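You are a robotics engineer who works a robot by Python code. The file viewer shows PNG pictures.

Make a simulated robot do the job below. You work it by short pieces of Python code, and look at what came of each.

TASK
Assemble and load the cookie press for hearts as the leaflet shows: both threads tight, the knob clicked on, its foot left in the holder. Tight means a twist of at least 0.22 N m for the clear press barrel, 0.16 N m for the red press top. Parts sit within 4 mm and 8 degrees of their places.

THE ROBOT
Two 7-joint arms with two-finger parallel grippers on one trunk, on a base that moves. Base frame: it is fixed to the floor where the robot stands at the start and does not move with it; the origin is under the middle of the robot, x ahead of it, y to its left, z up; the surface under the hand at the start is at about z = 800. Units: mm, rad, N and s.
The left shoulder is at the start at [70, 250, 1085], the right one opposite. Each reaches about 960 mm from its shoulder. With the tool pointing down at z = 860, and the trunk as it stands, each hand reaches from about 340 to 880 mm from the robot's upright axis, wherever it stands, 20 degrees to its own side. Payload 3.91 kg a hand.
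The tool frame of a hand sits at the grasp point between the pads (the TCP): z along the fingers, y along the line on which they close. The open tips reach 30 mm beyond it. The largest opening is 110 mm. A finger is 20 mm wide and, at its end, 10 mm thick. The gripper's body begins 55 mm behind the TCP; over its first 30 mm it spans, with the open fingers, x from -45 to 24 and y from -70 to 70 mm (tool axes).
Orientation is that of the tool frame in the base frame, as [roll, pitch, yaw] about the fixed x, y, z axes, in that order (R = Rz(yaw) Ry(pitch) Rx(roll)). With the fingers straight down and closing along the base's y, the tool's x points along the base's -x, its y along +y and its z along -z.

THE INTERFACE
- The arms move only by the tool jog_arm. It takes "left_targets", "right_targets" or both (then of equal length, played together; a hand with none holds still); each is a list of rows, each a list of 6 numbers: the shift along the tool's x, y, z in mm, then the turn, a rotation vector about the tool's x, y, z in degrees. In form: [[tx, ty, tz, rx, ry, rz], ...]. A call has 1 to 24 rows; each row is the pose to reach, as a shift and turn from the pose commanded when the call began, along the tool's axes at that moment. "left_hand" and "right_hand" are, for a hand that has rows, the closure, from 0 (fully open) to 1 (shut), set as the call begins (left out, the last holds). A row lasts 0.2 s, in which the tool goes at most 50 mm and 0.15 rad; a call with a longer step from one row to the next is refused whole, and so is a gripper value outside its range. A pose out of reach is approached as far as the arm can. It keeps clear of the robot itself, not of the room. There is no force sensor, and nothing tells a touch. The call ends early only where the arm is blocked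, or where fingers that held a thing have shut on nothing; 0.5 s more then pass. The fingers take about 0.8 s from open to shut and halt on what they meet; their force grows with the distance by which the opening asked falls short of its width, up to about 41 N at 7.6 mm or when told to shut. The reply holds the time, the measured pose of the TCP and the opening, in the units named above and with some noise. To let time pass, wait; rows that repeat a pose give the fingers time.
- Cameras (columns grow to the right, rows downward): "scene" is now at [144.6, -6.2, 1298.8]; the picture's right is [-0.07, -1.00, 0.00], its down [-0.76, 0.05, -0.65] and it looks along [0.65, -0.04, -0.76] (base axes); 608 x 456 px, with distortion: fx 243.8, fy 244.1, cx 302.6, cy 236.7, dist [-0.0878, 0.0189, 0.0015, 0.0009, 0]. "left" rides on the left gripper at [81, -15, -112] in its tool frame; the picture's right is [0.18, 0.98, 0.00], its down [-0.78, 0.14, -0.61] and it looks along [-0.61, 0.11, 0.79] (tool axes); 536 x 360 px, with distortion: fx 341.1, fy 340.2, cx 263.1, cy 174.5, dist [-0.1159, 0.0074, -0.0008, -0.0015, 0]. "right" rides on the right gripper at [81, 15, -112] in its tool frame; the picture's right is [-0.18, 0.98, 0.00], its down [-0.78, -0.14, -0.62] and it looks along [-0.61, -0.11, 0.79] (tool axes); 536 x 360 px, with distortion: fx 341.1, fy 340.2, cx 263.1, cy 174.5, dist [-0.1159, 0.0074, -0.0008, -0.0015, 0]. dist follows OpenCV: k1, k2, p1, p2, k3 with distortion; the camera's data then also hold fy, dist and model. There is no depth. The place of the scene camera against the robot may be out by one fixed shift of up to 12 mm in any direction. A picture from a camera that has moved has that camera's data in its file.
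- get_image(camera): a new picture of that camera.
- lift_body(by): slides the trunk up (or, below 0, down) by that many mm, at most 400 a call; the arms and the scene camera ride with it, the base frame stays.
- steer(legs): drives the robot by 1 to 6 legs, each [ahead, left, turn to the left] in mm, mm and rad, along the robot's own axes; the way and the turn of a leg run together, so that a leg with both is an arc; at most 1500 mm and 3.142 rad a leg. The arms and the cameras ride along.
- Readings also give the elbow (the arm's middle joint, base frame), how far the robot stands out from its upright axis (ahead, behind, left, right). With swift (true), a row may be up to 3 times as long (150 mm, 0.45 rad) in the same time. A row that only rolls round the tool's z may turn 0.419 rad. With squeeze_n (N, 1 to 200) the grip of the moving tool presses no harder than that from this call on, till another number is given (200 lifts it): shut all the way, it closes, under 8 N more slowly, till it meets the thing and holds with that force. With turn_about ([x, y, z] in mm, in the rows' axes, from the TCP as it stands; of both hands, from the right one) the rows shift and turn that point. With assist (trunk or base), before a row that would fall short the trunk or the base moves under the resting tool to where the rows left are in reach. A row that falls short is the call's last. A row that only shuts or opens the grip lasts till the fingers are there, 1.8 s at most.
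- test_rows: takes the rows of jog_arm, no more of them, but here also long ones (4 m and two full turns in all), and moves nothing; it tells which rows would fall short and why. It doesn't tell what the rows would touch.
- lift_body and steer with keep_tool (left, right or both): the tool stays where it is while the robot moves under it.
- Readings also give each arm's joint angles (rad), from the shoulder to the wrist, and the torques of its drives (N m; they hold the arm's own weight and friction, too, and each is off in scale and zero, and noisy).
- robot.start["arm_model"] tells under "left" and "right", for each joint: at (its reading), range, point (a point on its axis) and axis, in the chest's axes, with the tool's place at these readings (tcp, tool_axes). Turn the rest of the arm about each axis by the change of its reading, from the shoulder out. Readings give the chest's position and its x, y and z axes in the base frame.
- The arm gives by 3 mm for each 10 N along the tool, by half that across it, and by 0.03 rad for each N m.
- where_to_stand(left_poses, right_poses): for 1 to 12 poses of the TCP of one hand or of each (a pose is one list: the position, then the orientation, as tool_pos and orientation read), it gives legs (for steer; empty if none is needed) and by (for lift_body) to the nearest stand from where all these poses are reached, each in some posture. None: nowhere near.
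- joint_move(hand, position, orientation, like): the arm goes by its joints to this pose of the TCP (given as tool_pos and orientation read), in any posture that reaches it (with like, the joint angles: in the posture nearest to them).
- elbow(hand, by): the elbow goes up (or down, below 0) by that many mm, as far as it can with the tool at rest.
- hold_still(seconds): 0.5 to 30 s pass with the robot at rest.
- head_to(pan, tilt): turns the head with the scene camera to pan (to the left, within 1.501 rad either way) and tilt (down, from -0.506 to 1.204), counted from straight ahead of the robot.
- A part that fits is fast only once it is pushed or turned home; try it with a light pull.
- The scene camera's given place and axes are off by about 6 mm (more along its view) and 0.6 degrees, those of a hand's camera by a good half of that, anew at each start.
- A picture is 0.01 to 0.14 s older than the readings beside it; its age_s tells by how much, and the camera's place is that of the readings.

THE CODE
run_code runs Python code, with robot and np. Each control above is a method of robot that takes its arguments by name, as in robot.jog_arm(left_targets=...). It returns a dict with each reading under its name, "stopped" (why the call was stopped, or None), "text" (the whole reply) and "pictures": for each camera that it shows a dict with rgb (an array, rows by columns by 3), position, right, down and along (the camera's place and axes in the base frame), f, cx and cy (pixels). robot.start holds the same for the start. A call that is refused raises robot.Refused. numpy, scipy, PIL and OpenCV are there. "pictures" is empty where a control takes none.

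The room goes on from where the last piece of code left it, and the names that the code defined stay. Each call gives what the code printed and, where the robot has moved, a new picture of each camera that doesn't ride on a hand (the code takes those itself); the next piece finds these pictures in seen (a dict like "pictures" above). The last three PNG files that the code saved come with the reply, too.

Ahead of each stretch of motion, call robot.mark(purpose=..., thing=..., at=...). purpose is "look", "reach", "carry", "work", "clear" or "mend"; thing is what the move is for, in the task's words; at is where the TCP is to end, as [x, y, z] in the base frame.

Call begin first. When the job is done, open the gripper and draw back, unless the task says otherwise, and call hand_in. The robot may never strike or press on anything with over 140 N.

Request:
begin()

```text
The code runs in /workdir/runs/start0.
clock: 0.0
left_tool_pos: [594.7, 181.3, 1146.2]
left_orientation: [-3.14, 0.0, -3.14]
left_width: 109.7
left_joint angles: [1.824, 0.586, -1.269, 1.534, -1.358, 2.011, -2.114]
left_joint torques: [24.8, -0.59, 8.77, -1.67, 0.0, 0.06, 0.1]
left_elbow: [401.7, 456.7, 1175.8]
right_tool_pos: [462.6, -190.7, 1104.9]
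right_orientation: [-3.142, -0.001, -3.141]
right_width: 110.1
right_joint angles: [1.703, 0.754, -1.117, 2.012, -1.227, 2.011, -1.784]
right_joint torques: [19.59, -2.06, 8.26, -1.68, 0.0, -0.42, -0.24]
right_elbow: [372.7, -512.2, 1132.6]
trunk travel left (down, up): [-520.0, 420.0]
robot x, y, heading: [0.1, 1.3, 0.001]
stands out: [650.0, 290.0, 538.0, 591.0]
chest position: [3.2, 0.4, 1084.2]
chest axes: [[1.0, 0.0, -0.0041], [0.0, 1.0, 0.0002], [0.0041, -0.0002, 1.0]]
head pan, tilt: [-0.066, 0.857]
at 0 s; pictures: scene
```

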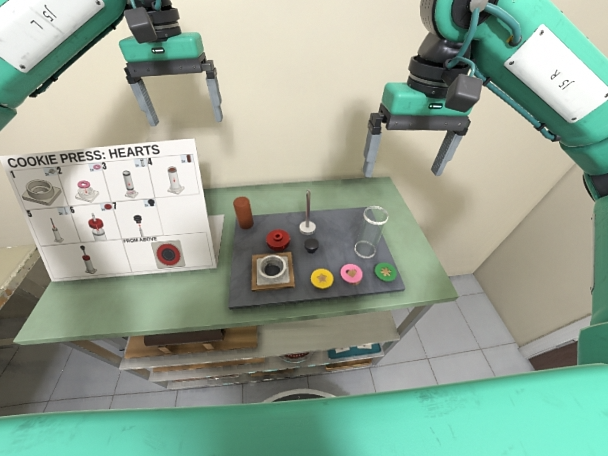

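```python
import cv2, json
from PIL import Image
def save(p,name,crop=None,scale=1):
    im=p['rgb']
    if crop: im=im[crop[1]:crop[3],crop[0]:crop[2]]
    im=cv2.resize(np.ascontiguousarray(im),None,fx=scale,fy=scale,interpolation=cv2.INTER_CUBIC)
    Image.fromarray(im).save(name)
print(robot.start.keys())
r=robot.get_image(camera='scene'); s=r['pictures']['scene']
print({k:v for k,v in s.items() if k!='rgb'})
L=robot.get_image(camera='left')['pictures']['left']
R=robot.get_image(camera='right')['pictures']['right']
save(s,'s1.png',(0,130,230,290),5)
save(L,'l.png',None,2);save(R,'r.png',None,2)
print(robot.start['arm_model'])
```

```text
dict_keys(['stopped', 'text', 'clock', 'left_tool_pos', 'left_orientation', 'left_width', 'left_joint angles', 'left_joint torques', 'left_elbow', 'right_tool_pos', 'right_orientation', 'right_width', 'right_joint angles', 'right_joint torques', 'right_elbow', 'trunk travel left (down, up)', 'robot x, y, heading', 'stands out', 'chest position', 'chest axes', 'head pan, tilt', 'pictures', 'arm_model'])
{'position': array([ 144.6,   -6.2, 1298.8]), 'right': array([-6.690e-02, -9.978e-01,  1.000e-04]), 'down': array([-0.7565,  0.0506, -0.652 ]), 'along': array([ 0.6505, -0.0437, -0.7582]), 'f': 243.8, 'cx': 302.6, 'cy': 236.7, 'fy': 244.1, 'dist': array([-0.0878,  0.0189,  0.0015,  0.0009,  0.    ]), 'model': 'radial', 'age_s': 0.041}
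{'left': {'at': [1.82457, 0.58678, -1.26903, 1.53432, -1.35839, 2.01114, -2.11429], 'range': [[-1.15192, 2.96706], [-0.40143, 2.56563], [-2.56563, 2.56563], [0.03491, 2.51327], [-2.86234, 2.86234], [-2.00713, 2.00713], [-3.00197, 3.00197]], 'point': [[65.6, 174.6, 0.6], [65.6, 250.2, 0.6], [162.2, 316.6, 26.0], [396.4, 455.8, 93.9], [467.2, 375.7, 148.7], [584.0, 180.9, 256.8], [584.4, 180.9, 201.8]], 'axis': [[0.0, -1.0, 0.0002], [-0.2549, 0.0002, 0.967], [-0.8052, -0.5538, -0.2122], [0.4026, -0.2477, -0.8812], [-0.4645, 0.7743, -0.4298], [0.8559, 0.5171, 0.0064], [-0.0075, 0.0, 1.0]], 'slides': [False, False, False, False, False, False, False], 'tcp': [585.4, 180.9, 66.9], 'tool_axes': [[-1.0, 0.0, -0.0075], [0.0, 1.0, 0.0], [0.0075, 0.0, -1.0]]}, 'right': {'at': [1.70327, 0.75381, -1.11649, 2.01184, -1.22749, 2.00992, -1.7839], 'range': [[-1.15192, 2.96706], [-0.40143, 2.56563], [-2.56563, 2.56563], [0.03491, 2.51327], [-2.86234, 2.86234], [-2.00713, 2.00713], [-3.00197, 3.00197]], 'point': [[65.6, -174.2, 0.6], [65.6, -249.8, 0.6], [152.3, -331.9, 12.6], [365.5, -510.5, 50.7], [405.6, -412.5, 107.4], [453.0, -189.9, 214.7], [453.4, -189.9, 159.7]], 'axis': [[0.0, -1.0, 0.0002], [0.136, -0.0002, -0.9907], [0.7224, -0.6843, 0.0993], [-0.4198, -0.3199, 0.8494], [0.1885, 0.8847, 0.4263], [-0.9773, 0.2117, -0.0071], [0.0072, -0.0003, -1.0]], 'slides': [False, False, False, False, False, False, False], 'tcp': [454.4, -190.0, 24.7], 'tool_axes': [[-1.0, 0.0001, -0.0072], [0.0001, 1.0, -0.0003], [0.0072, -0.0003, -1.0]]}}
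at 0 s; pictures: s1.png, l.png, r.png
```

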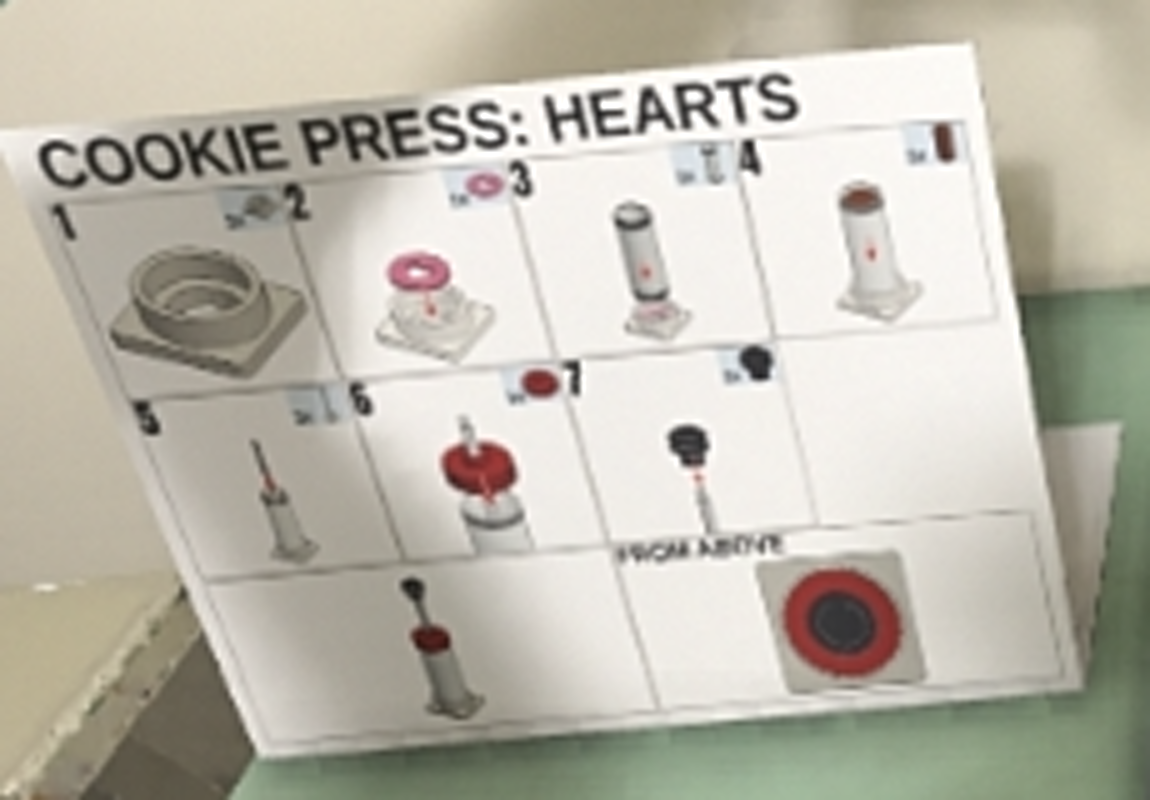

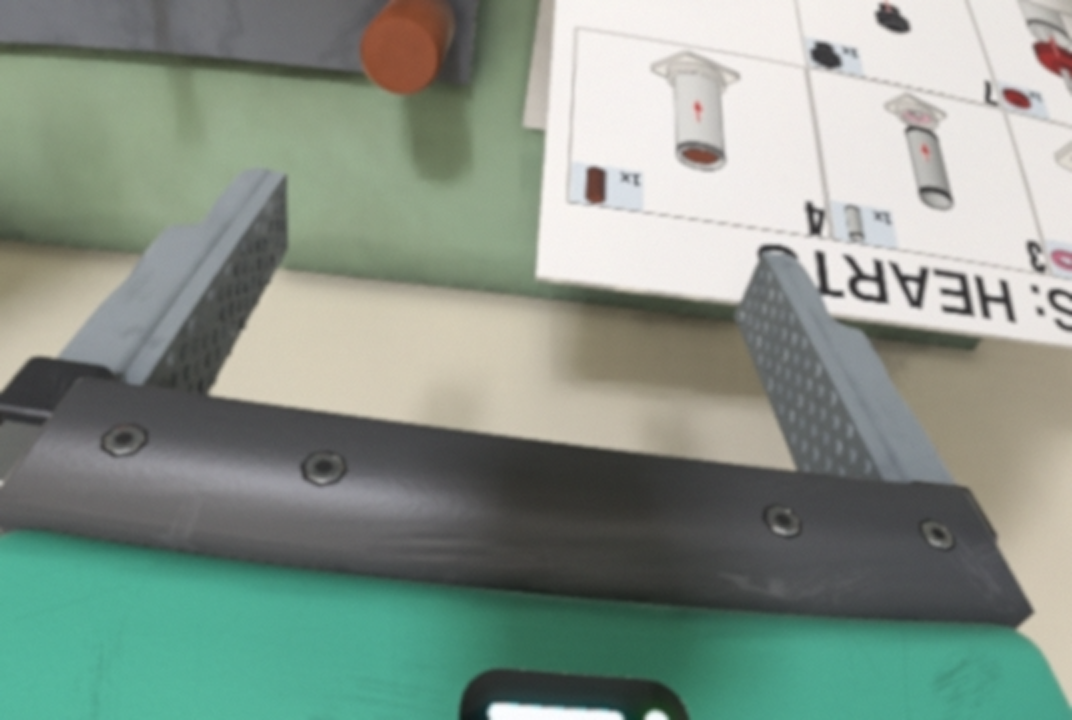

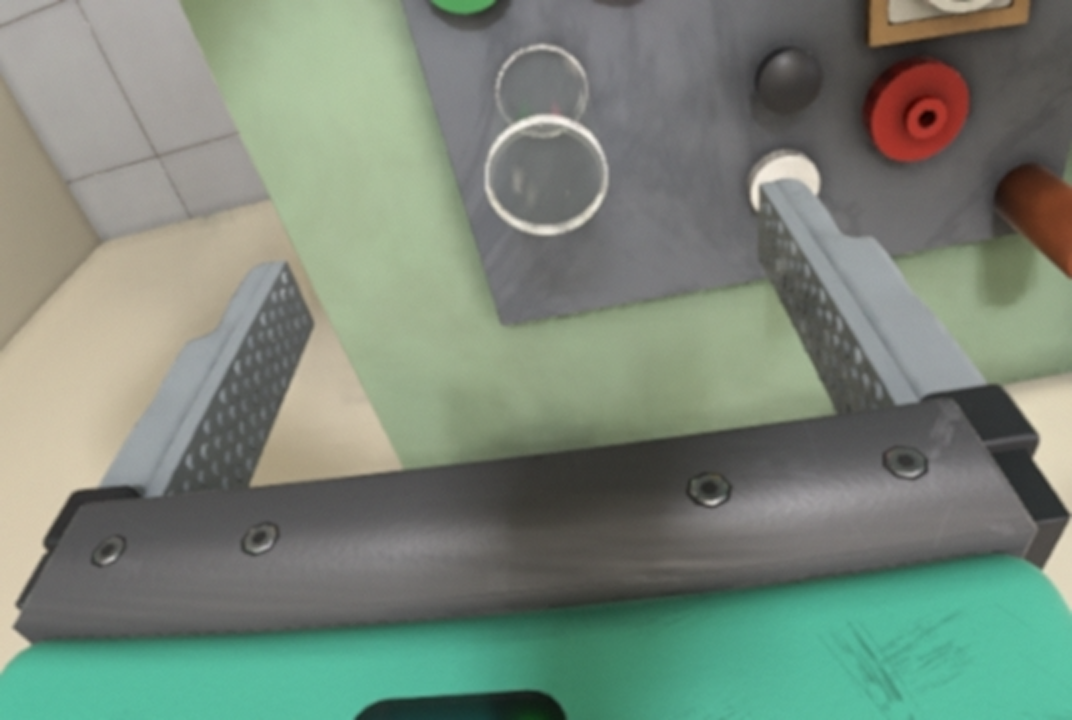

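```python
def grab(cam,n=8):
    ps=[robot.get_image(camera=cam)['pictures'][cam] for i in range(n)]
    p=dict(ps[-1]); p['rgb']=np.mean([q['rgb'].astype(float) for q in ps],0).round().astype(np.uint8)
    for k in ['position','right','down','along']:
        p[k]=np.mean([q[k] for q in ps],0)
    return p
S0=grab('scene',12);L0=grab('left');R0=grab('right')
save(S0,'s1.png',(220,180,420,320),6)
save(S0,'s2.png',(0,130,230,290),6)
save(R0,'r.png',(200,0,536,170),4)
print({k:v for k,v in R0.items() if k!='rgb'})
print({k:v for k,v in L0.items() if k!='rgb'})
```

```text
{'position': array([ 383. , -175.6, 1217.9]), 'right': array([1.769e-01, 9.843e-01, 6.000e-04]), 'down': array([ 0.7752, -0.1397,  0.6161]), 'along': array([ 0.6064, -0.1085, -0.7877]), 'f': 341.1, 'cx': 263.1, 'cy': 174.5, 'fy': 340.2, 'dist': array([-0.1159,  0.0074, -0.0008, -0.0015,  0.    ]), 'model': 'radial', 'age_s': 0.035}
{'position': array([ 514.5,  165.6, 1256.8]), 'right': array([-1.777e-01,  9.841e-01, -2.000e-04]), 'down': array([0.7755, 0.14  , 0.6156]), 'along': array([ 0.6059,  0.1092, -0.7881]), 'f': 341.1, 'cx': 263.1, 'cy': 174.5, 'fy': 340.2, 'dist': array([-0.1159,  0.0074, -0.0008, -0.0015,  0.    ]), 'model': 'radial', 'age_s': 0.039}
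at 0 s; pictures: s1.png, s2.png, r.png
```

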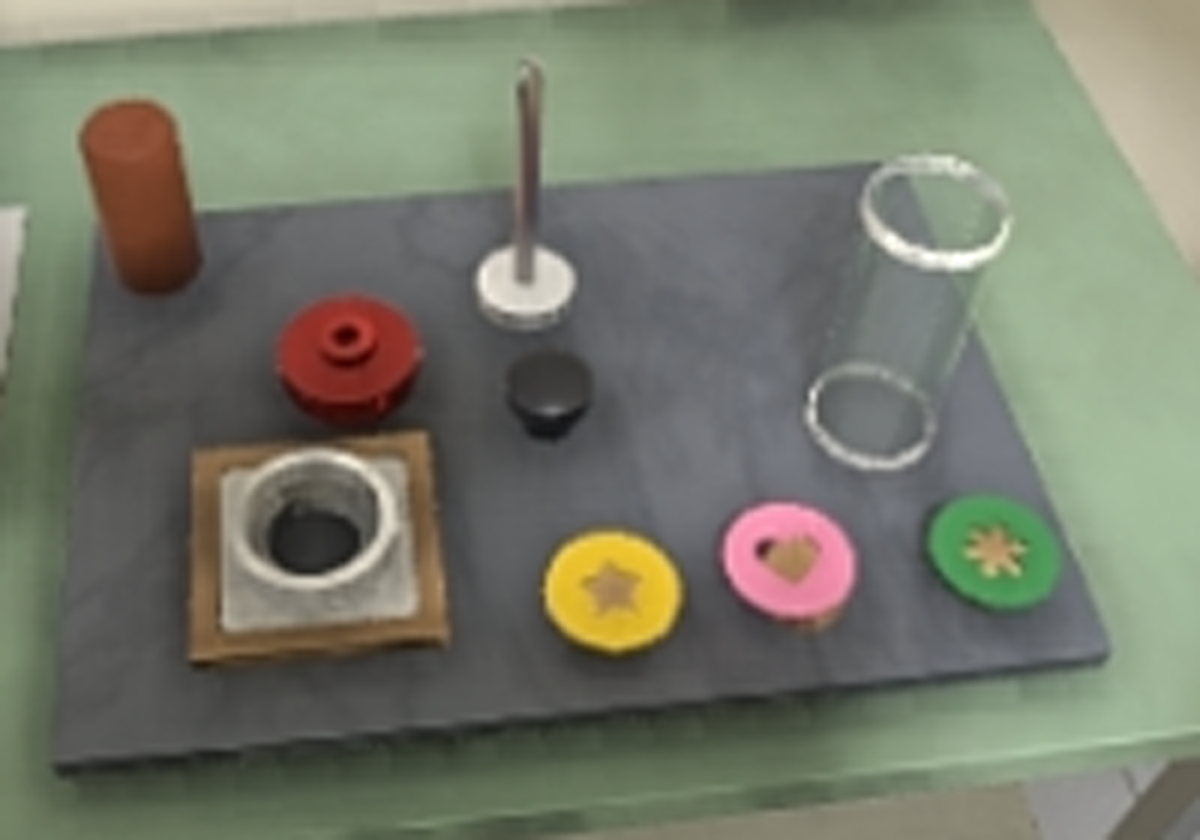

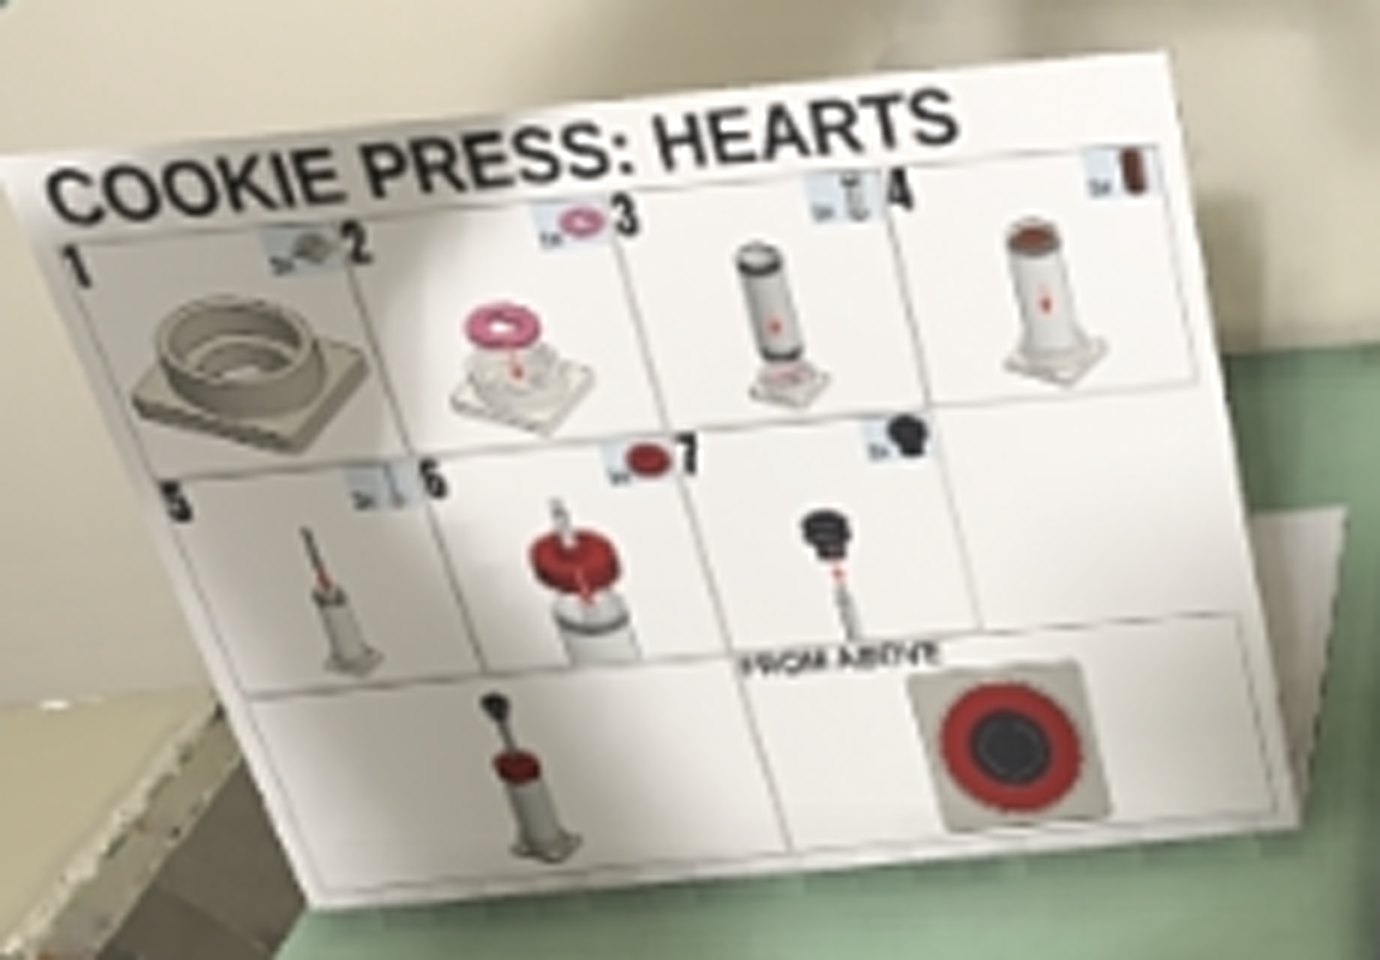

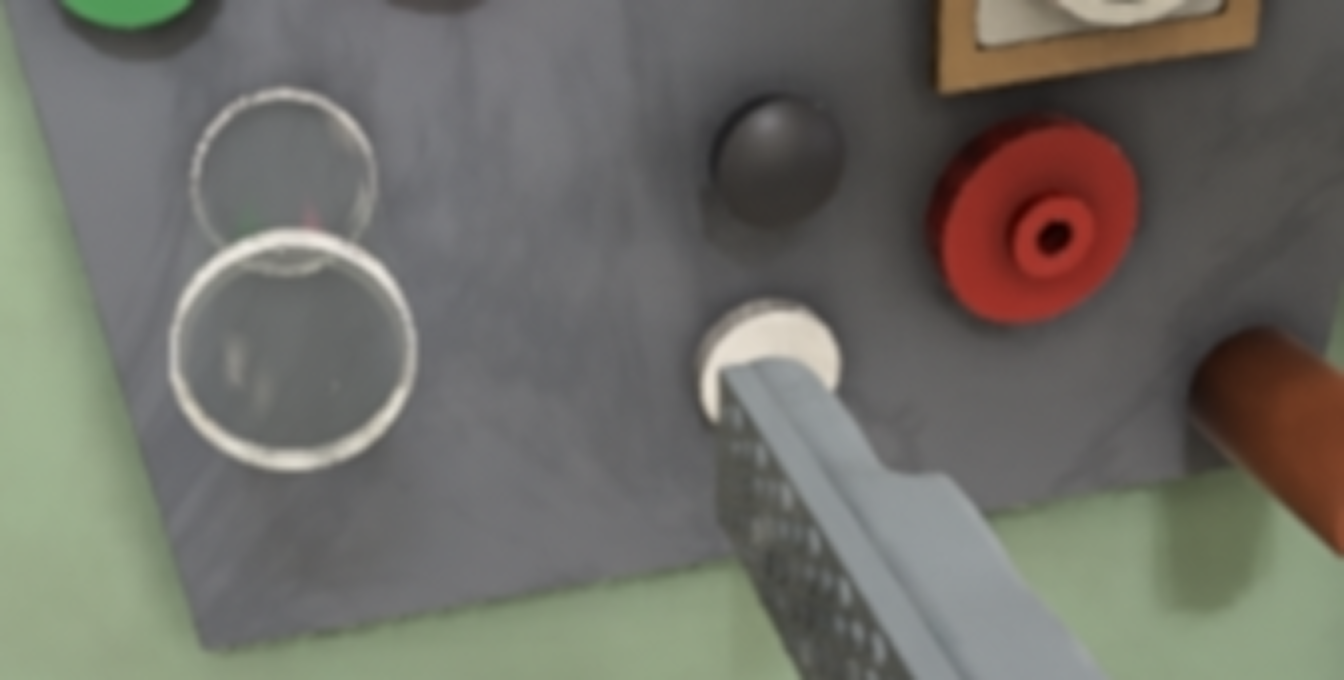

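```python
from scipy.spatial.transform import Rotation as Rot
from scipy.optimize import least_squares
np.set_printoptions(precision=2,suppress=True,linewidth=150)
def Kof(p): return np.array([[p['f'],0,p['cx']],[0,p['fy'],p['cy']],[0,0,1.]])
def Rof(p):
    M=np.array([p['right'],p['down'],p['along']]).T
    U,_,Vt=np.linalg.svd(M); return U@Vt
def ray(p,u,v):
    xy=cv2.undistortPointsIter(np.array([[[u,v]]],float),Kof(p),np.array(p['dist']),None,None,(3,100,1e-9))[0,0]
    d=Rof(p)@np.array([xy[0],xy[1],1]); return np.array(p['position'],float),d/np.linalg.norm(d)
def proj(p,X):
    X=np.atleast_2d(np.array(X,float)); c=(X-p['position'])@Rof(p)
    x=c[:,0]/c[:,2];y=c[:,1]/c[:,2];k1,k2,p1,p2,k3=p['dist'];r2=x*x+y*y
    f=1+k1*r2+k2*r2**2+k3*r2**3
    xd=x*f+2*p1*x*y+p2*(r2+2*x*x); yd=y*f+p1*(r2+2*y*y)+2*p2*x*y
    return np.c_[p['f']*xd+p['cx'],p['fy']*yd+p['cy']]
def onz(p,u,v,z):
    o,d=ray(p,u,v); return o+d*(z-o[2])/d[2]
def tri(obs):
    A=np.zeros((3,3));b=np.zeros(3);rs=[]
    for p,u,v in obs:
        o,d=ray(p,u,v);M=np.eye(3)-np.outer(d,d);A+=M;b+=M@o;rs.append((o,M))
    X=np.linalg.solve(A,b);return X,[round(float(np.linalg.norm(M@(X-o))),2) for o,M in rs]
def uc(x,y,x0,y0,s): return (x0+(x+.5)/s-.5,y0+(y+.5)/s-.5)
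sc=lambda x,y:(S0,)+uc(x,y,220,180,6)
rc=lambda x,y:(R0,)+uc(x,y,200,0,4)
lc=lambda x,y:(L0,)+uc(x,y,0,0,2)
print('barrel top',tri([sc(937,211),rc(293,350)]))
print('barrel bot',tri([sc(871,417),rc(284,181)]))
print('red hole',tri([sc(347,334),rc(1054,238)]))
print('holder far right corner',tri([sc(428,432),rc(942,94)]))
print('mat far right corner',tri([sc(900,160),rc(204,650)]))
print('knob',tri([sc(550,382),rc(780,160)]))
print('dough top',tri([sc(129,130),lc(402,50)]))
print('plunger',tri([sc(526,280),rc(772,372)]))
for n,(x,y) in dict(m1=(55,765),m2=(1108,650),m3=(900,160),m4=(100,218)).items(): print(n,onz(*sc(x,y),808))
for z in [810,820,830,840]:
  print(z,'pink',onz(*sc(789,560),z),np.linalg.norm(onz(*sc(722,556),z)-onz(*sc(857,565),z)),'foot',onz(*sc(314,517),z),np.linalg.norm(onz(*sc(234,520),z)-onz(*sc(396,514),z)))
```

```text
barrel top (array([ 505.47, -187.91,  937.19]), [0.92, 0.92])
barrel bot (array([ 504.38, -187.07,  818.97]), [1.28, 1.28])
red hole (array([544.59,  29.93, 843.89]), [0.72, 0.72])
holder far right corner (array([503.29,  -1.34, 828.93]), [0.95, 0.95])
mat far right corner (array([ 676.9 , -246.22,  802.88]), [1.19, 1.19])
knob (array([511.66, -51.96, 844.8 ]), [0.43, 0.43])
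dough top (array([612.17, 117.51, 899.64]), [1.9, 1.9])
plunger (array([582.97, -47.77, 829.45]), [0.26, 0.26])
m1 [377.29 137.62 808.  ]
m2 [ 396.73 -255.7   808.  ]
m3 [ 672.51 -243.05  808.  ]
m4 [657.55 151.56 808.  ]
810 pink [ 444.34 -140.75  810.  ] 52.933995086118465 foot [477.15  45.4  810.  ] 64.96482426279879
820 pink [ 438.21 -137.99  820.  ] 51.85105737977398 foot [470.34  44.35 820.  ] 63.635756663314346
830 pink [ 432.07 -135.24  830.  ] 50.76811967342947 foot [463.54  43.29 830.  ] 62.30668906382993
840 pink [ 425.94 -132.49  840.  ] 49.68518196708499 foot [456.74  42.24 840.  ] 60.977621464345496
at 0 s; pictures: none, as the robot has not moved
```

```python
def zat(p,u,v,xy):
    o,d=ray(p,u,v); t=np.dot(np.array(xy)-o[:2],d[:2])/np.dot(d[:2],d[:2]); return o+t*d
print('rod top',zat(*sc(530,66),(583,-48)))
print('piston dia',np.linalg.norm(onz(*sc(476,282),825)-onz(*sc(577,282),825)), onz(*sc(526,280),820), onz(*sc(526,280),825))
print('rod top if piston 820',zat(*sc(530,66),onz(*sc(526,280),820)[:2]))
print('barrel dia',np.linalg.norm(onz(*rc(170,350),937)-onz(*rc(417,350),937)),np.linalg.norm(onz(*rc(190,181),819)-onz(*rc(378,181),819)))
print('dough dia',np.linalg.norm(onz(*lc(361,50),900)-onz(*lc(443,50),900)))
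print('dough bottom',zat(*sc(157,262),(612,117.5)))
print('red dia',np.linalg.norm(onz(*sc(277,355),835)-onz(*sc(421,350),835)))
print('knob dia',np.linalg.norm(onz(*sc(507,388),840)-onz(*sc(593,385),840)))
AM=robot.start['arm_model']
def fk(hand,q,rd=None,full=False):
    m=AM[hand];R=np.eye(3);t=np.zeros(3);axs=[];pts=[]
    for i in range(7):
        a=np.array(m['axis'][i]);a=a/np.linalg.norm(a);p=np.array(m['point'][i])
        axs.append(R@a);pts.append(R@p+t)
        Ri=Rot.from_rotvec(a*(q[i]-m['at'][i])).as_matrix()
        t=R@(p-Ri@p)+t;R=R@Ri
    rd=rd or robot.start
    C=np.array(rd['chest axes']).T;c=np.array(rd['chest position'])
    P=C@(R@np.array(m['tcp'])+t)+c;T=C@R@np.array(m['tool_axes']).T
    if full: return P,T,[C@a for a in axs],[C@p+c for p in pts]
    return P,T
print(fk('right',robot.start['right_joint angles'],full=True))
save(S0,'s1.png',(240,235,310,300),14)
save(S0,'s2.png',(300,250,410,300),11)
save(S0,'s3.png',(255,185,335,260),13)
```

```text
rod top [583.02 -47.75 947.79]
piston dia 44.75818858362435 [591.51 -48.75 820.  ] [586.85 -48.31 825.  ]
rod top if piston 820 [591.53 -48.55 940.98]
barrel dia 54.16361899011417 54.50307444123299
dough dia 41.54314860623911
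dough bottom [611.99 117.56 822.27]
red dia 59.96038545578206
knob dia 34.761228403528186
(array([ 457.56, -189.86, 1106.72]), array([[-1., -0.,  0.],
       [-0.,  1., -0.],
       [-0., -0., -1.]]), [array([ 0., -1., -0.]), array([ 0.13, -0.  , -0.99]), array([ 0.72, -0.68,  0.1 ]), array([-0.42, -0.32,  0.85]), array([0.19, 0.88, 0.43]), array([-0.98,  0.21, -0.  ]), array([ 0., -0., -1.])], [array([  68.8, -173.8, 1084.5]), array([  68.8 , -249.4 , 1084.48]), array([ 155.54, -331.52, 1096.08]), array([ 368.88, -510.16, 1133.2 ]), array([ 409.25, -412.16, 1189.7 ]), array([ 457.17, -189.54, 1296.73]), array([ 457.28, -189.6 , 1241.73])])
at 0 s; pictures: s1.png, s2.png, s3.png
```

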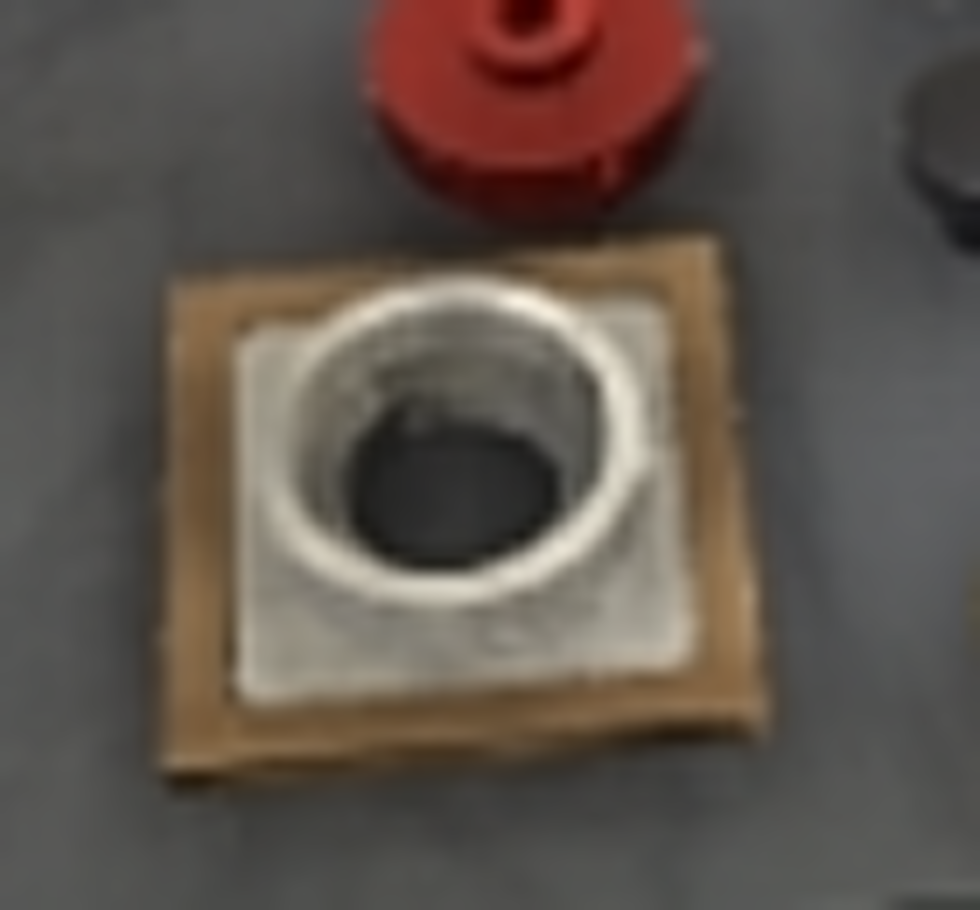

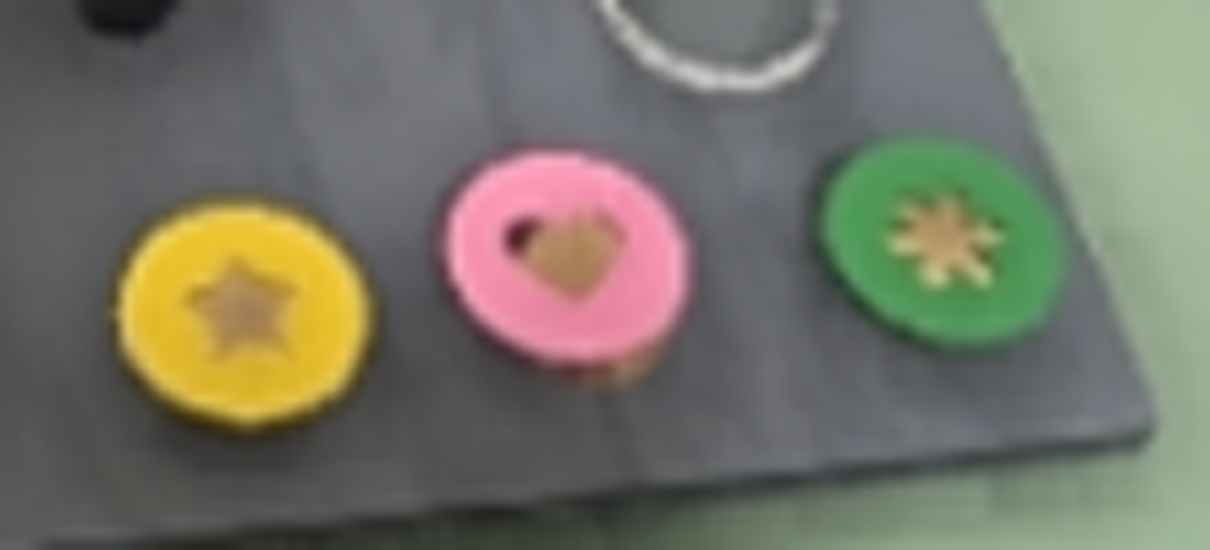

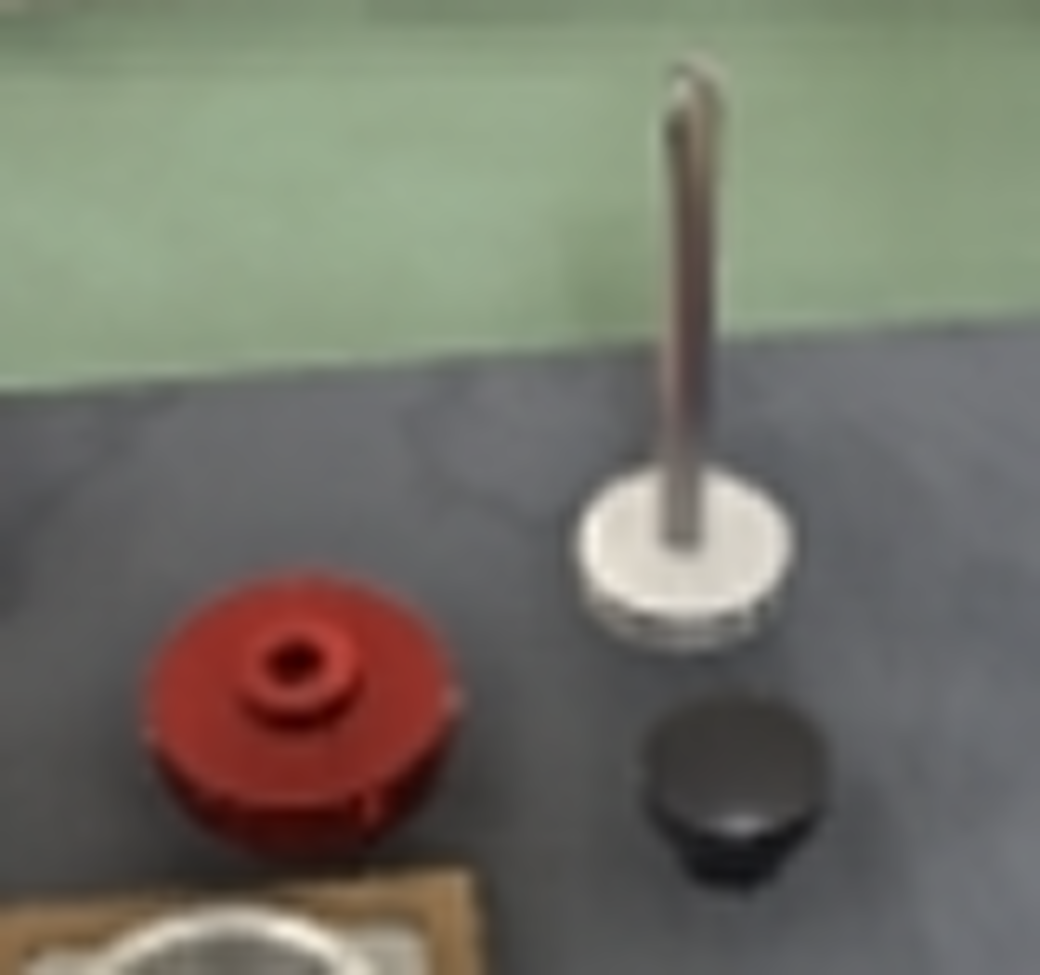

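```python
rs=[robot.get_image(camera='right') for i in range(10)]
print(rs[0].keys()); print(rs[0]['text'])
for r in rs: print(r.get('right_tool_pos'),r.get('right_orientation'),r['pictures']['right']['position'],r['pictures']['right']['along']*1000,r.get('right_joint torques'))
print('leaflet top right',tri([(S0,)+uc(1166,52,0,130,6),lc(537,277)]))
print('leaflet bottom right',onz(S0,*uc(1298,826,0,130,6),801),'foot back',onz(S0,*uc(1344,507,0,130,6),803))
```

```text
dict_keys(['stopped', 'text', 'taken', 'pictures'])
taken
None None [ 383.  -175.6 1217.9] [ 606.4 -108.5 -787.7] None
None None [ 383.  -175.6 1217.9] [ 606.4 -108.5 -787.7] None
None None [ 383.  -175.6 1217.9] [ 606.4 -108.5 -787.7] None
None None [ 383.  -175.6 1217.9] [ 606.4 -108.5 -787.7] None
None None [ 383.  -175.6 1217.9] [ 606.4 -108.5 -787.7] None
None None [ 383.  -175.6 1217.9] [ 606.4 -108.5 -787.7] None
None None [ 383.  -175.6 1217.9] [ 606.4 -108.5 -787.7] None
None None [ 383.  -175.6 1217.9] [ 606.4 -108.5 -787.7] None
None None [ 383.  -175.6 1217.9] [ 606.4 -108.5 -787.7] None
None None [ 383.  -175.6 1217.9] [ 606.4 -108.5 -787.7] None
leaflet top right (array([ 635.56,  189.8 , 1059.23]), [1.21, 1.21])
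leaflet bottom right [487.36 184.54 801.  ] foot back [673.39 191.94 803.  ]
at 0 s; pictures: none, as the robot has not moved
```

```python
from scipy.interpolate import PchipInterpolator
from scipy.spatial.transform import Slerp
D0=np.diag([-1.,1,-1])
def Rz(d): return Rot.from_euler('z',d,degrees=True).as_matrix()
def down(yaw=0,tilt=0): return Rz(yaw)@D0@Rot.from_euler('y',tilt,degrees=True).as_matrix()
def meas(r,h): return np.array(r[h+'_tool_pos'],float),Rot.from_euler('xyz',r[h+'_orientation']).as_matrix()
CMD={h:(np.array(robot.start[h+'_tool_pos'],float),down(0)) for h in ['left','right']}
last=robot.start; LOG=[]
def path(h,wps,v=38,w=0.13,nmin=2,start=None):
    P0,R0_=start or CMD[h]
    Ps=[P0]+[np.array(a,float) for a,b in wps];Rs=[R0_]
    for a,b in wps: Rs.append(Rs[-1] if b is None else b)
    d=[max(np.linalg.norm(Ps[i+1]-Ps[i])/v,Rot.from_matrix(Rs[i].T@Rs[i+1]).magnitude()/w,1e-3) for i in range(len(wps))]
    s=np.r_[0,np.cumsum(d)];fp=PchipInterpolator(s,np.array(Ps));fr=Slerp(s,Rot.from_matrix(Rs))
    n=max(nmin,int(np.ceil(s[-1]+1.2)))
    while True:
        sp=np.minimum(1,np.minimum(np.arange(n)+.8,n-np.arange(n)-.3)/2.);u=np.clip(np.cumsum(sp)/sp.sum()*s[-1],0,s[-1])
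        out=list(zip(fp(u),fr(u).as_matrix()));pr=[(P0,R0_)]+out
        if all(np.linalg.norm(pr[i+1][0]-pr[i][0])<49 and Rot.from_matrix(pr[i][1].T@pr[i+1][1]).magnitude()<max(.148,w*1.02) for i in range(n)): return out
        n+=1
def rows(h,poses):
    P0,R0_=CMD[h]
    return [[float(x) for x in np.r_[R0_.T@(P-P0),Rot.from_matrix(R0_.T@R).as_rotvec(degrees=True)]] for P,R in poses]
def show(h):
    P,R=meas(last,h)
    print(h,'t',last['clock'],'cmd',CMD[h][0],'meas',P,'dP',P-CMD[h][0],'dR(mrad,base)',Rot.from_matrix(R@CMD[h][1].T).as_rotvec()*1000,'w',last[h+'_width'],'stop',last['stopped'])
    print('   q',last[h+'_joint angles'],'tau',last[h+'_joint torques'],'chest z',last['chest position'][2])
def play(h,poses,width=None,quiet=False,**kw):
    global last
    for i in range(0,len(poses),24):
        ch=poses[i:i+24];a={h+'_targets':rows(h,ch)}
        if width is not None and i==0: a[h+'_hand']=float(np.clip(1-width/110,0,1))
        last=robot.jog_arm(**a,**kw);CMD[h]=(np.array(ch[-1][0],float),ch[-1][1]);LOG.append((h,CMD[h],last))
        if last['stopped']: print('STOPPED',last['text']);break
    if not quiet: show(h)
    return last
def go(h,wps,width=None,v=38,w=.13,nmin=2,**kw): return play(h,path(h,wps,v,w,nmin),width,**kw)
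def test(h,poses):
    print(robot.test_rows(**{h+'_targets':rows(h,poses)})['text'])
PIC={'S0':S0,'R0':R0,'L0':L0}
def snap(h,name,n=6):
    p=grab(h,n);p['cam']=h;p['rd']=last;PIC[name]=p
    if h!='scene':
        p['cmd']=CMD[h];P,R=meas(last,h);print(name,'cam in meas tool',R.T@(p['position']-P),'in cmd tool',CMD[h][1].T@(p['position']-CMD[h][0]))
    return p
S0['cam']='scene';R0['cam']='right';L0['cam']='left'
test('right',[(np.array([420,-120,1000.]),down(0)),(np.array([428,-134,860.]),down(-35)),(np.array([457,42,880.]),down(0)),(np.array([457,42,1090.]),down(0))])
robot.mark(purpose='reach',thing='pink heart disc',at=[428,-134,865])
r=go('right',[([415,-128,1000],down(0))],width=70)
print(r['pictures'].keys())
p=snap('right','R1');save(p,'r.png',None,2.5)
```

```text
every row is in reach
right t 2.0 cmd [ 415. -128. 1000.] meas [ 414.7 -125.9  999.3] dP [-0.3  2.1 -0.7] dR(mrad,base) [0.41 1.   0.59] w 70.1 stop None
   q [1.726, 0.698, -1.408, 2.225, -1.318, 1.703, -1.588] tau [19.3, -1.85, 8.42, -1.26, 0.03, -0.37, -0.2] chest z 1084.6
dict_keys([])
R1 cam in meas tool [  79.6    14.79 -112.01] in cmd tool [  79.8   16.8 -111.4]
at 2 s; pictures: scene, r.png
```

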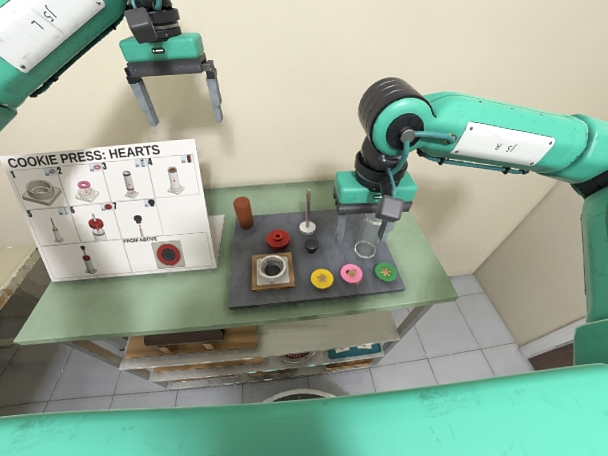

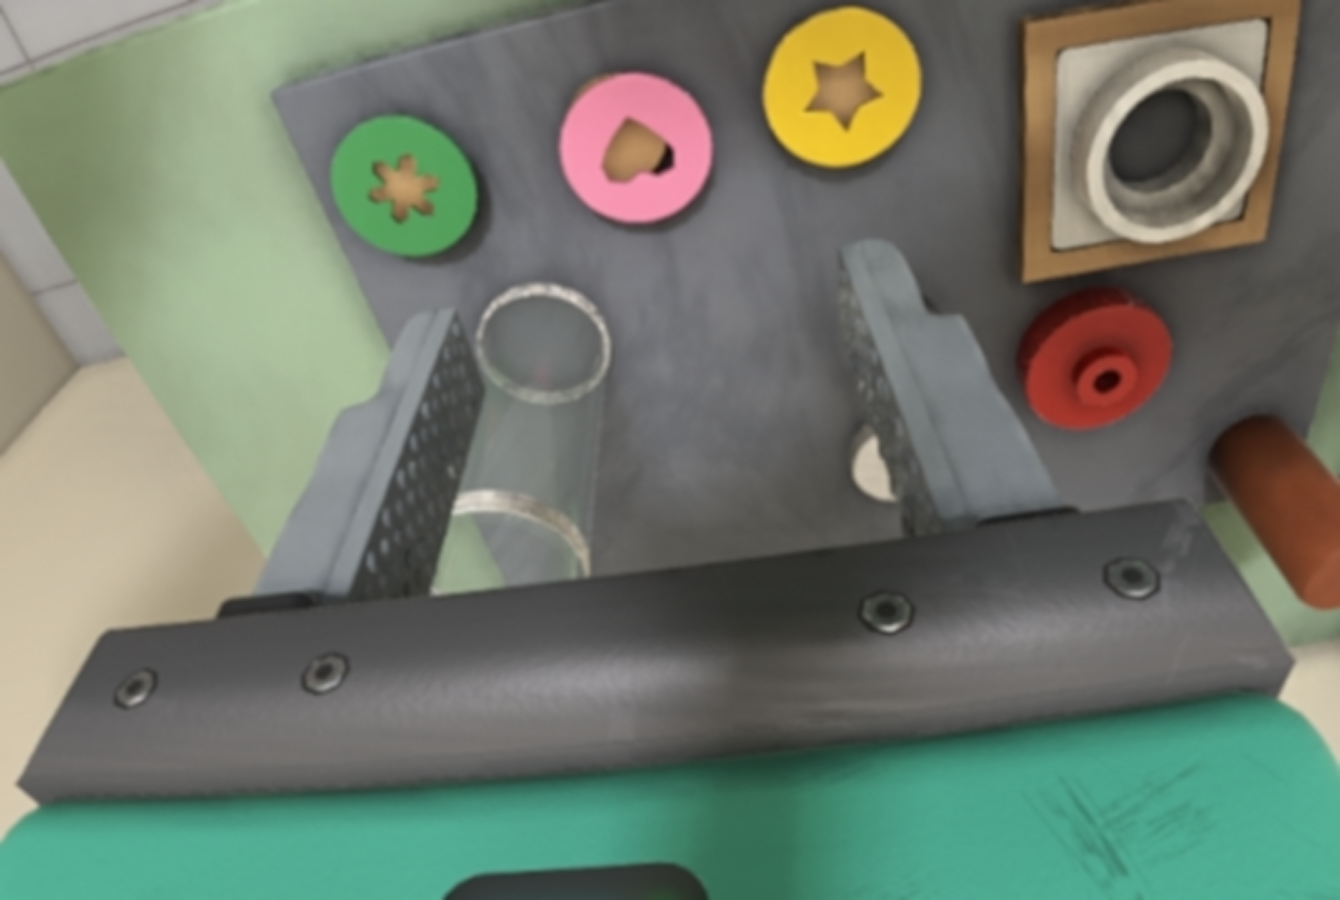

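```python
from scipy.ndimage import map_coordinates, gaussian_filter1d
def circ(c,r,a,R=None):
    a=np.radians(a);v=np.c_[r*np.cos(a),r*np.sin(a),0*a]
    if R is not None: v=v@R.T
    return np.array(c[:3],float)+v
def edges(p,c,r,angs=np.arange(0,360,5.),ch=(1/3,1/3,1/3),pol=-1,k=3,thr=3,R=None):
    # pol=-1: darker outward
    im=p['rgb'].astype(float);angs=np.array(angs,float)
    uv=proj(p,circ(c,r,angs,R));t=proj(p,circ(c,r,angs+.5,R))-uv;n=np.c_[t[:,1],-t[:,0]];n/=np.linalg.norm(n,axis=1)[:,None]
    o=proj(p,circ(c,r+.5,angs,R))-uv;n*=np.sign((n*o).sum(1))[:,None]
    ss=np.arange(-k-1,k+1.01,.25);out=[]
    for q,m in zip(uv,n):
        xs=q[0]+ss*m[0];ys=q[1]+ss*m[1]
        if xs.min()<0 or ys.min()<0 or xs.max()>im.shape[1]-1 or ys.max()>im.shape[0]-1: continue
        v=np.array([map_coordinates(im[:,:,j],[ys,xs],order=1) for j in range(3)])
        g3=gaussian_filter1d(v,2.5,axis=1,order=1,mode='nearest')*4
        g=np.linalg.norm(g3,axis=0) if pol==0 else pol*(np.array(ch)@g3)
        i=4+np.argmax(g[4:-4])
        if g[i]<thr or g[i]<g[i-1] or g[i]<g[i+1]: continue
        d=.5*(g[i-1]-g[i+1])/(g[i-1]-2*g[i]+g[i+1]-1e-9)
        out.append(q+m*(ss[i]+d*.25))
    return np.array(out)
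def norm_pts(p,uv):
    xy=cv2.undistortPointsIter(np.array(uv,float)[:,None,:],Kof(p),np.array(p['dist']),None,None,(3,100,1e-9))[:,0]
    return np.c_[xy,np.ones(len(xy))]
def cres(p,uv,c,r,R=None):
    d=norm_pts(p,uv)@Rof(p).T;o=p['position'];n=np.array([0,0,1.]) if R is None else R[:,2]
    t=((np.array(c[:3])-o)@n)/(d@n);X=o+d*t[:,None];v=X-np.array(c[:3]);rr=np.linalg.norm(v,axis=1)
    Y=np.array(c[:3])+v*(r/rr)[:,None];tg=np.cross(n,v/rr[:,None]);a=proj(p,Y);tt=proj(p,Y+.1*tg)-a;tt/=np.linalg.norm(tt,axis=1)[:,None]
    e=uv-a;return e[:,0]*tt[:,1]-e[:,1]*tt[:,0]
def fitc(views,x0,fix={},it=3,k=4,R=None,verbose=True):
    # views: list of (pic, edge kwargs); x=[cx,cy,cz,r]
    x=np.array(x0,float)
    for i,v in fix.items(): x[i]=v
    fr=[i for i in range(4) if i not in fix]
    for j in range(it):
        E=[edges(p,x[:3],x[3],R=R,**{'k':k if j==0 else 2,**kw}) for p,kw in views]
        def f(y):
            z=x.copy();z[fr]=y;return np.concatenate([cres(p,e,z,z[3],R) for (p,kw),e in zip(views,E)])
        s=least_squares(f,x[fr],loss='soft_l1',f_scale=.25);x[fr]=s.x
    if verbose: print('fit',x,'n',[len(e) for e in E],'rms %.2f med %.2f'%(np.sqrt(np.mean(s.fun**2)),np.median(abs(s.fun))))
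    return x,E
def overlay(p,name,cs=[],pts=[],crop=None,scale=4,lines=[]):
    crop=crop or (0,0,p['rgb'].shape[1],p['rgb'].shape[0])
    im=cv2.resize(np.ascontiguousarray(p['rgb'][crop[1]:crop[3],crop[0]:crop[2]]),None,fx=scale,fy=scale,interpolation=cv2.INTER_CUBIC)
    T=lambda uv:(((np.array(uv)-crop[:2]+.5)*scale-.5)*16).round().astype(np.int32)
    for c in cs:
        for q in T(proj(p,circ(c[:3],c[3],np.arange(0,360,4.)))): cv2.circle(im,tuple(int(x) for x in q),16,(0,255,255),-1,cv2.LINE_AA,4)
    for l in lines: cv2.polylines(im,[T(proj(p,l))],False,(255,255,0),1,cv2.LINE_AA,4)
    for e in pts:
        for q in T(e): cv2.circle(im,tuple(int(x) for x in q),20,(0,0,255),-1,cv2.LINE_AA,4)
    Image.fromarray(im).save(name)
R1=PIC['R1'];r1=lambda x,y:(R1,)+uc(x,y,0,0,2.5)
print('pink',tri([sc(789,560),r1(636,149)]),'yellow',tri([sc(613,590),r1(843,89)]),'green',tri([sc(994,550),r1(404,187)]))
print('foot',tri([sc(314,517),r1(1178,151)]))
print('red hole',tri([rc(1054,238),r1(1106,380)]),tri([sc(347,334),r1(1106,380)]))
print('holder corner',tri([rc(942,94),r1(1025,282)]))
PK=dict(ch=(.5,0,.5))
for z in [830,835,840]:
    x,E=fitc([(R1,PK)],np.r_[onz(*r1(636,149),z),25],{2:z})
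    x2,E2=fitc([(S0,PK)],np.r_[onz(*sc(789,560),z),25],{2:z})
save(R1,'r.png',(400,0,536,125),8)
save(R1,'r2.png',(120,0,400,170),5)
```

```text
pink (array([ 427.71, -134.67,  835.82]), [1.3, 1.3]) yellow (array([418.78, -67.06, 837.37]), [0.74, 0.74]) green (array([ 423.37, -211.23,  841.88]), [1.91, 1.91])
foot (array([451.38,  41.21, 846.72]), [0.71, 0.71])
red hole (array([546.89,  32.  , 839.37]), [0.93, 0.93]) (array([544.52,  29.52, 842.49]), [0.39, 0.39])
holder corner (array([504.58,  -0.1 , 826.42]), [0.64, 0.64])
fit [ 429.49 -136.53  830.     25.46] n [72] rms 0.16 med 0.09
fit [ 432.88 -135.36  830.     24.78] n [72] rms 0.10 med 0.06
fit [ 427.82 -136.08  835.     25.01] n [72] rms 0.16 med 0.09
fit [ 429.81 -133.99  835.     24.52] n [72] rms 0.10 med 0.06
fit [ 426.14 -135.63  840.     24.56] n [72] rms 0.16 med 0.09
fit [ 426.73 -132.61  840.     24.25] n [72] rms 0.10 med 0.06
at 2 s; pictures: r.png, r2.png
```

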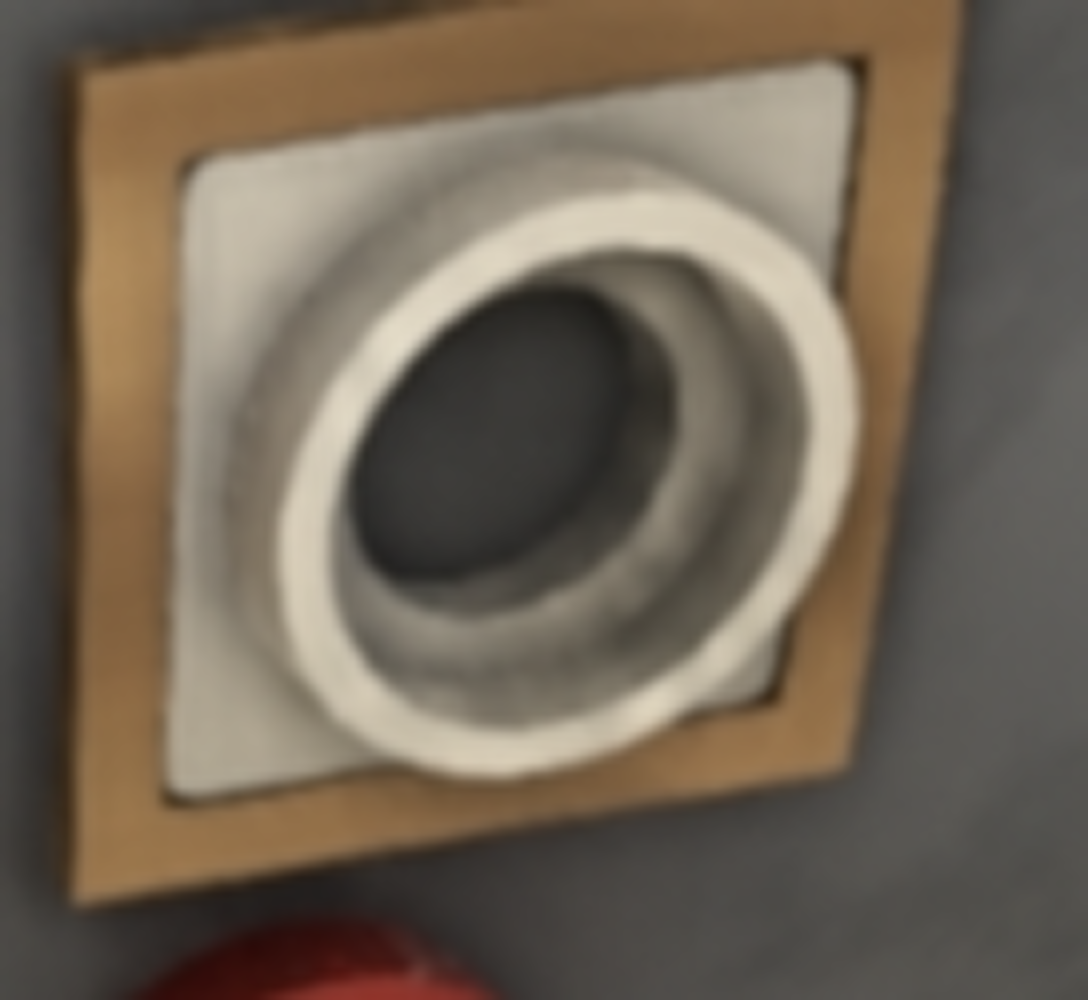

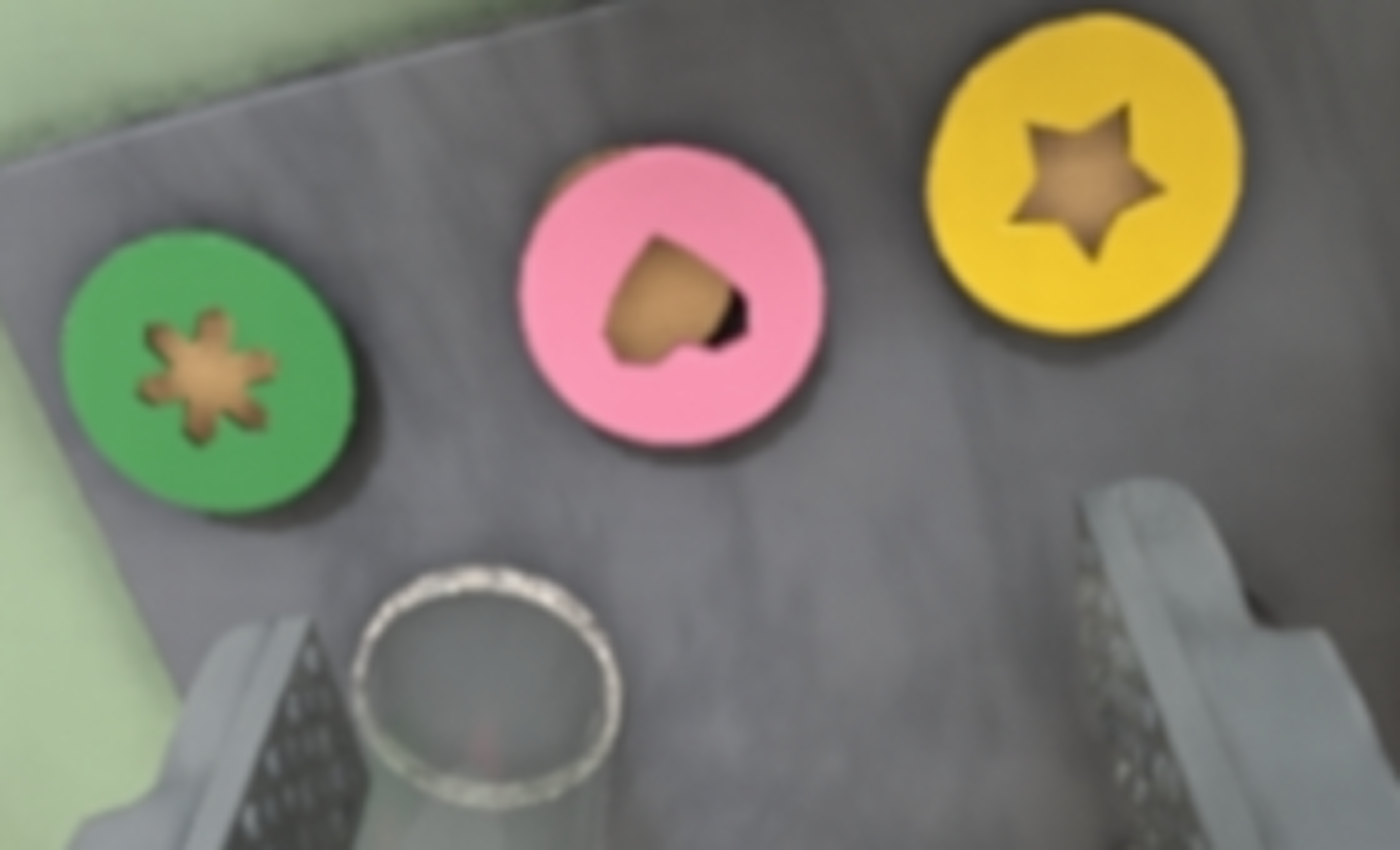

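```python
a=onz(R1,*uc(656,235,120,0,5),835);b=onz(R1,*uc(683,346,120,0,5),835);print('heart dir',np.degrees(np.arctan2(*(b-a)[1::-1])))
H=[onz(R1,*uc(x,y,400,0,8),826) for x,y in [(80,72),(75,905),(850,768)]];print(H)
r=go('right',[([427,-136,900],down(-35))],width=64)
p=snap('right','R2');save(p,'r.png',None,2.5)
R2=p
x,E=fitc([(R1,PK),(R2,PK)],[427.8,-136,835,25],k=10)
```

```text
heart dir 2.2229839042706705
[array([408.59,  -5.9 , 826.  ]), array([504.63,  -1.34, 826.  ]), array([500.25,  94.93, 826.  ])]
right t 3.6 cmd [ 427. -136.  900.] meas [ 425.9 -137.   900.2] dP [-1.1 -1.   0.2] dR(mrad,base) [-3.76  2.63  1.27] w 64.3 stop None
   q [1.592, 0.737, -1.569, 2.246, -1.55, 1.576, -1.023] tau [19.26, -1.45, 8.64, 0.55, 0.03, -0.46, -0.29] chest z 1084.4
R2 cam in meas tool [  79.91   15.4  -113.67] in cmd tool [  80.25   14.37 -113.8 ]
fit [ 427.56 -135.94  836.68   24.88] n [72, 72] rms 0.30 med 0.24
at 4 s; pictures: scene, r.png
```

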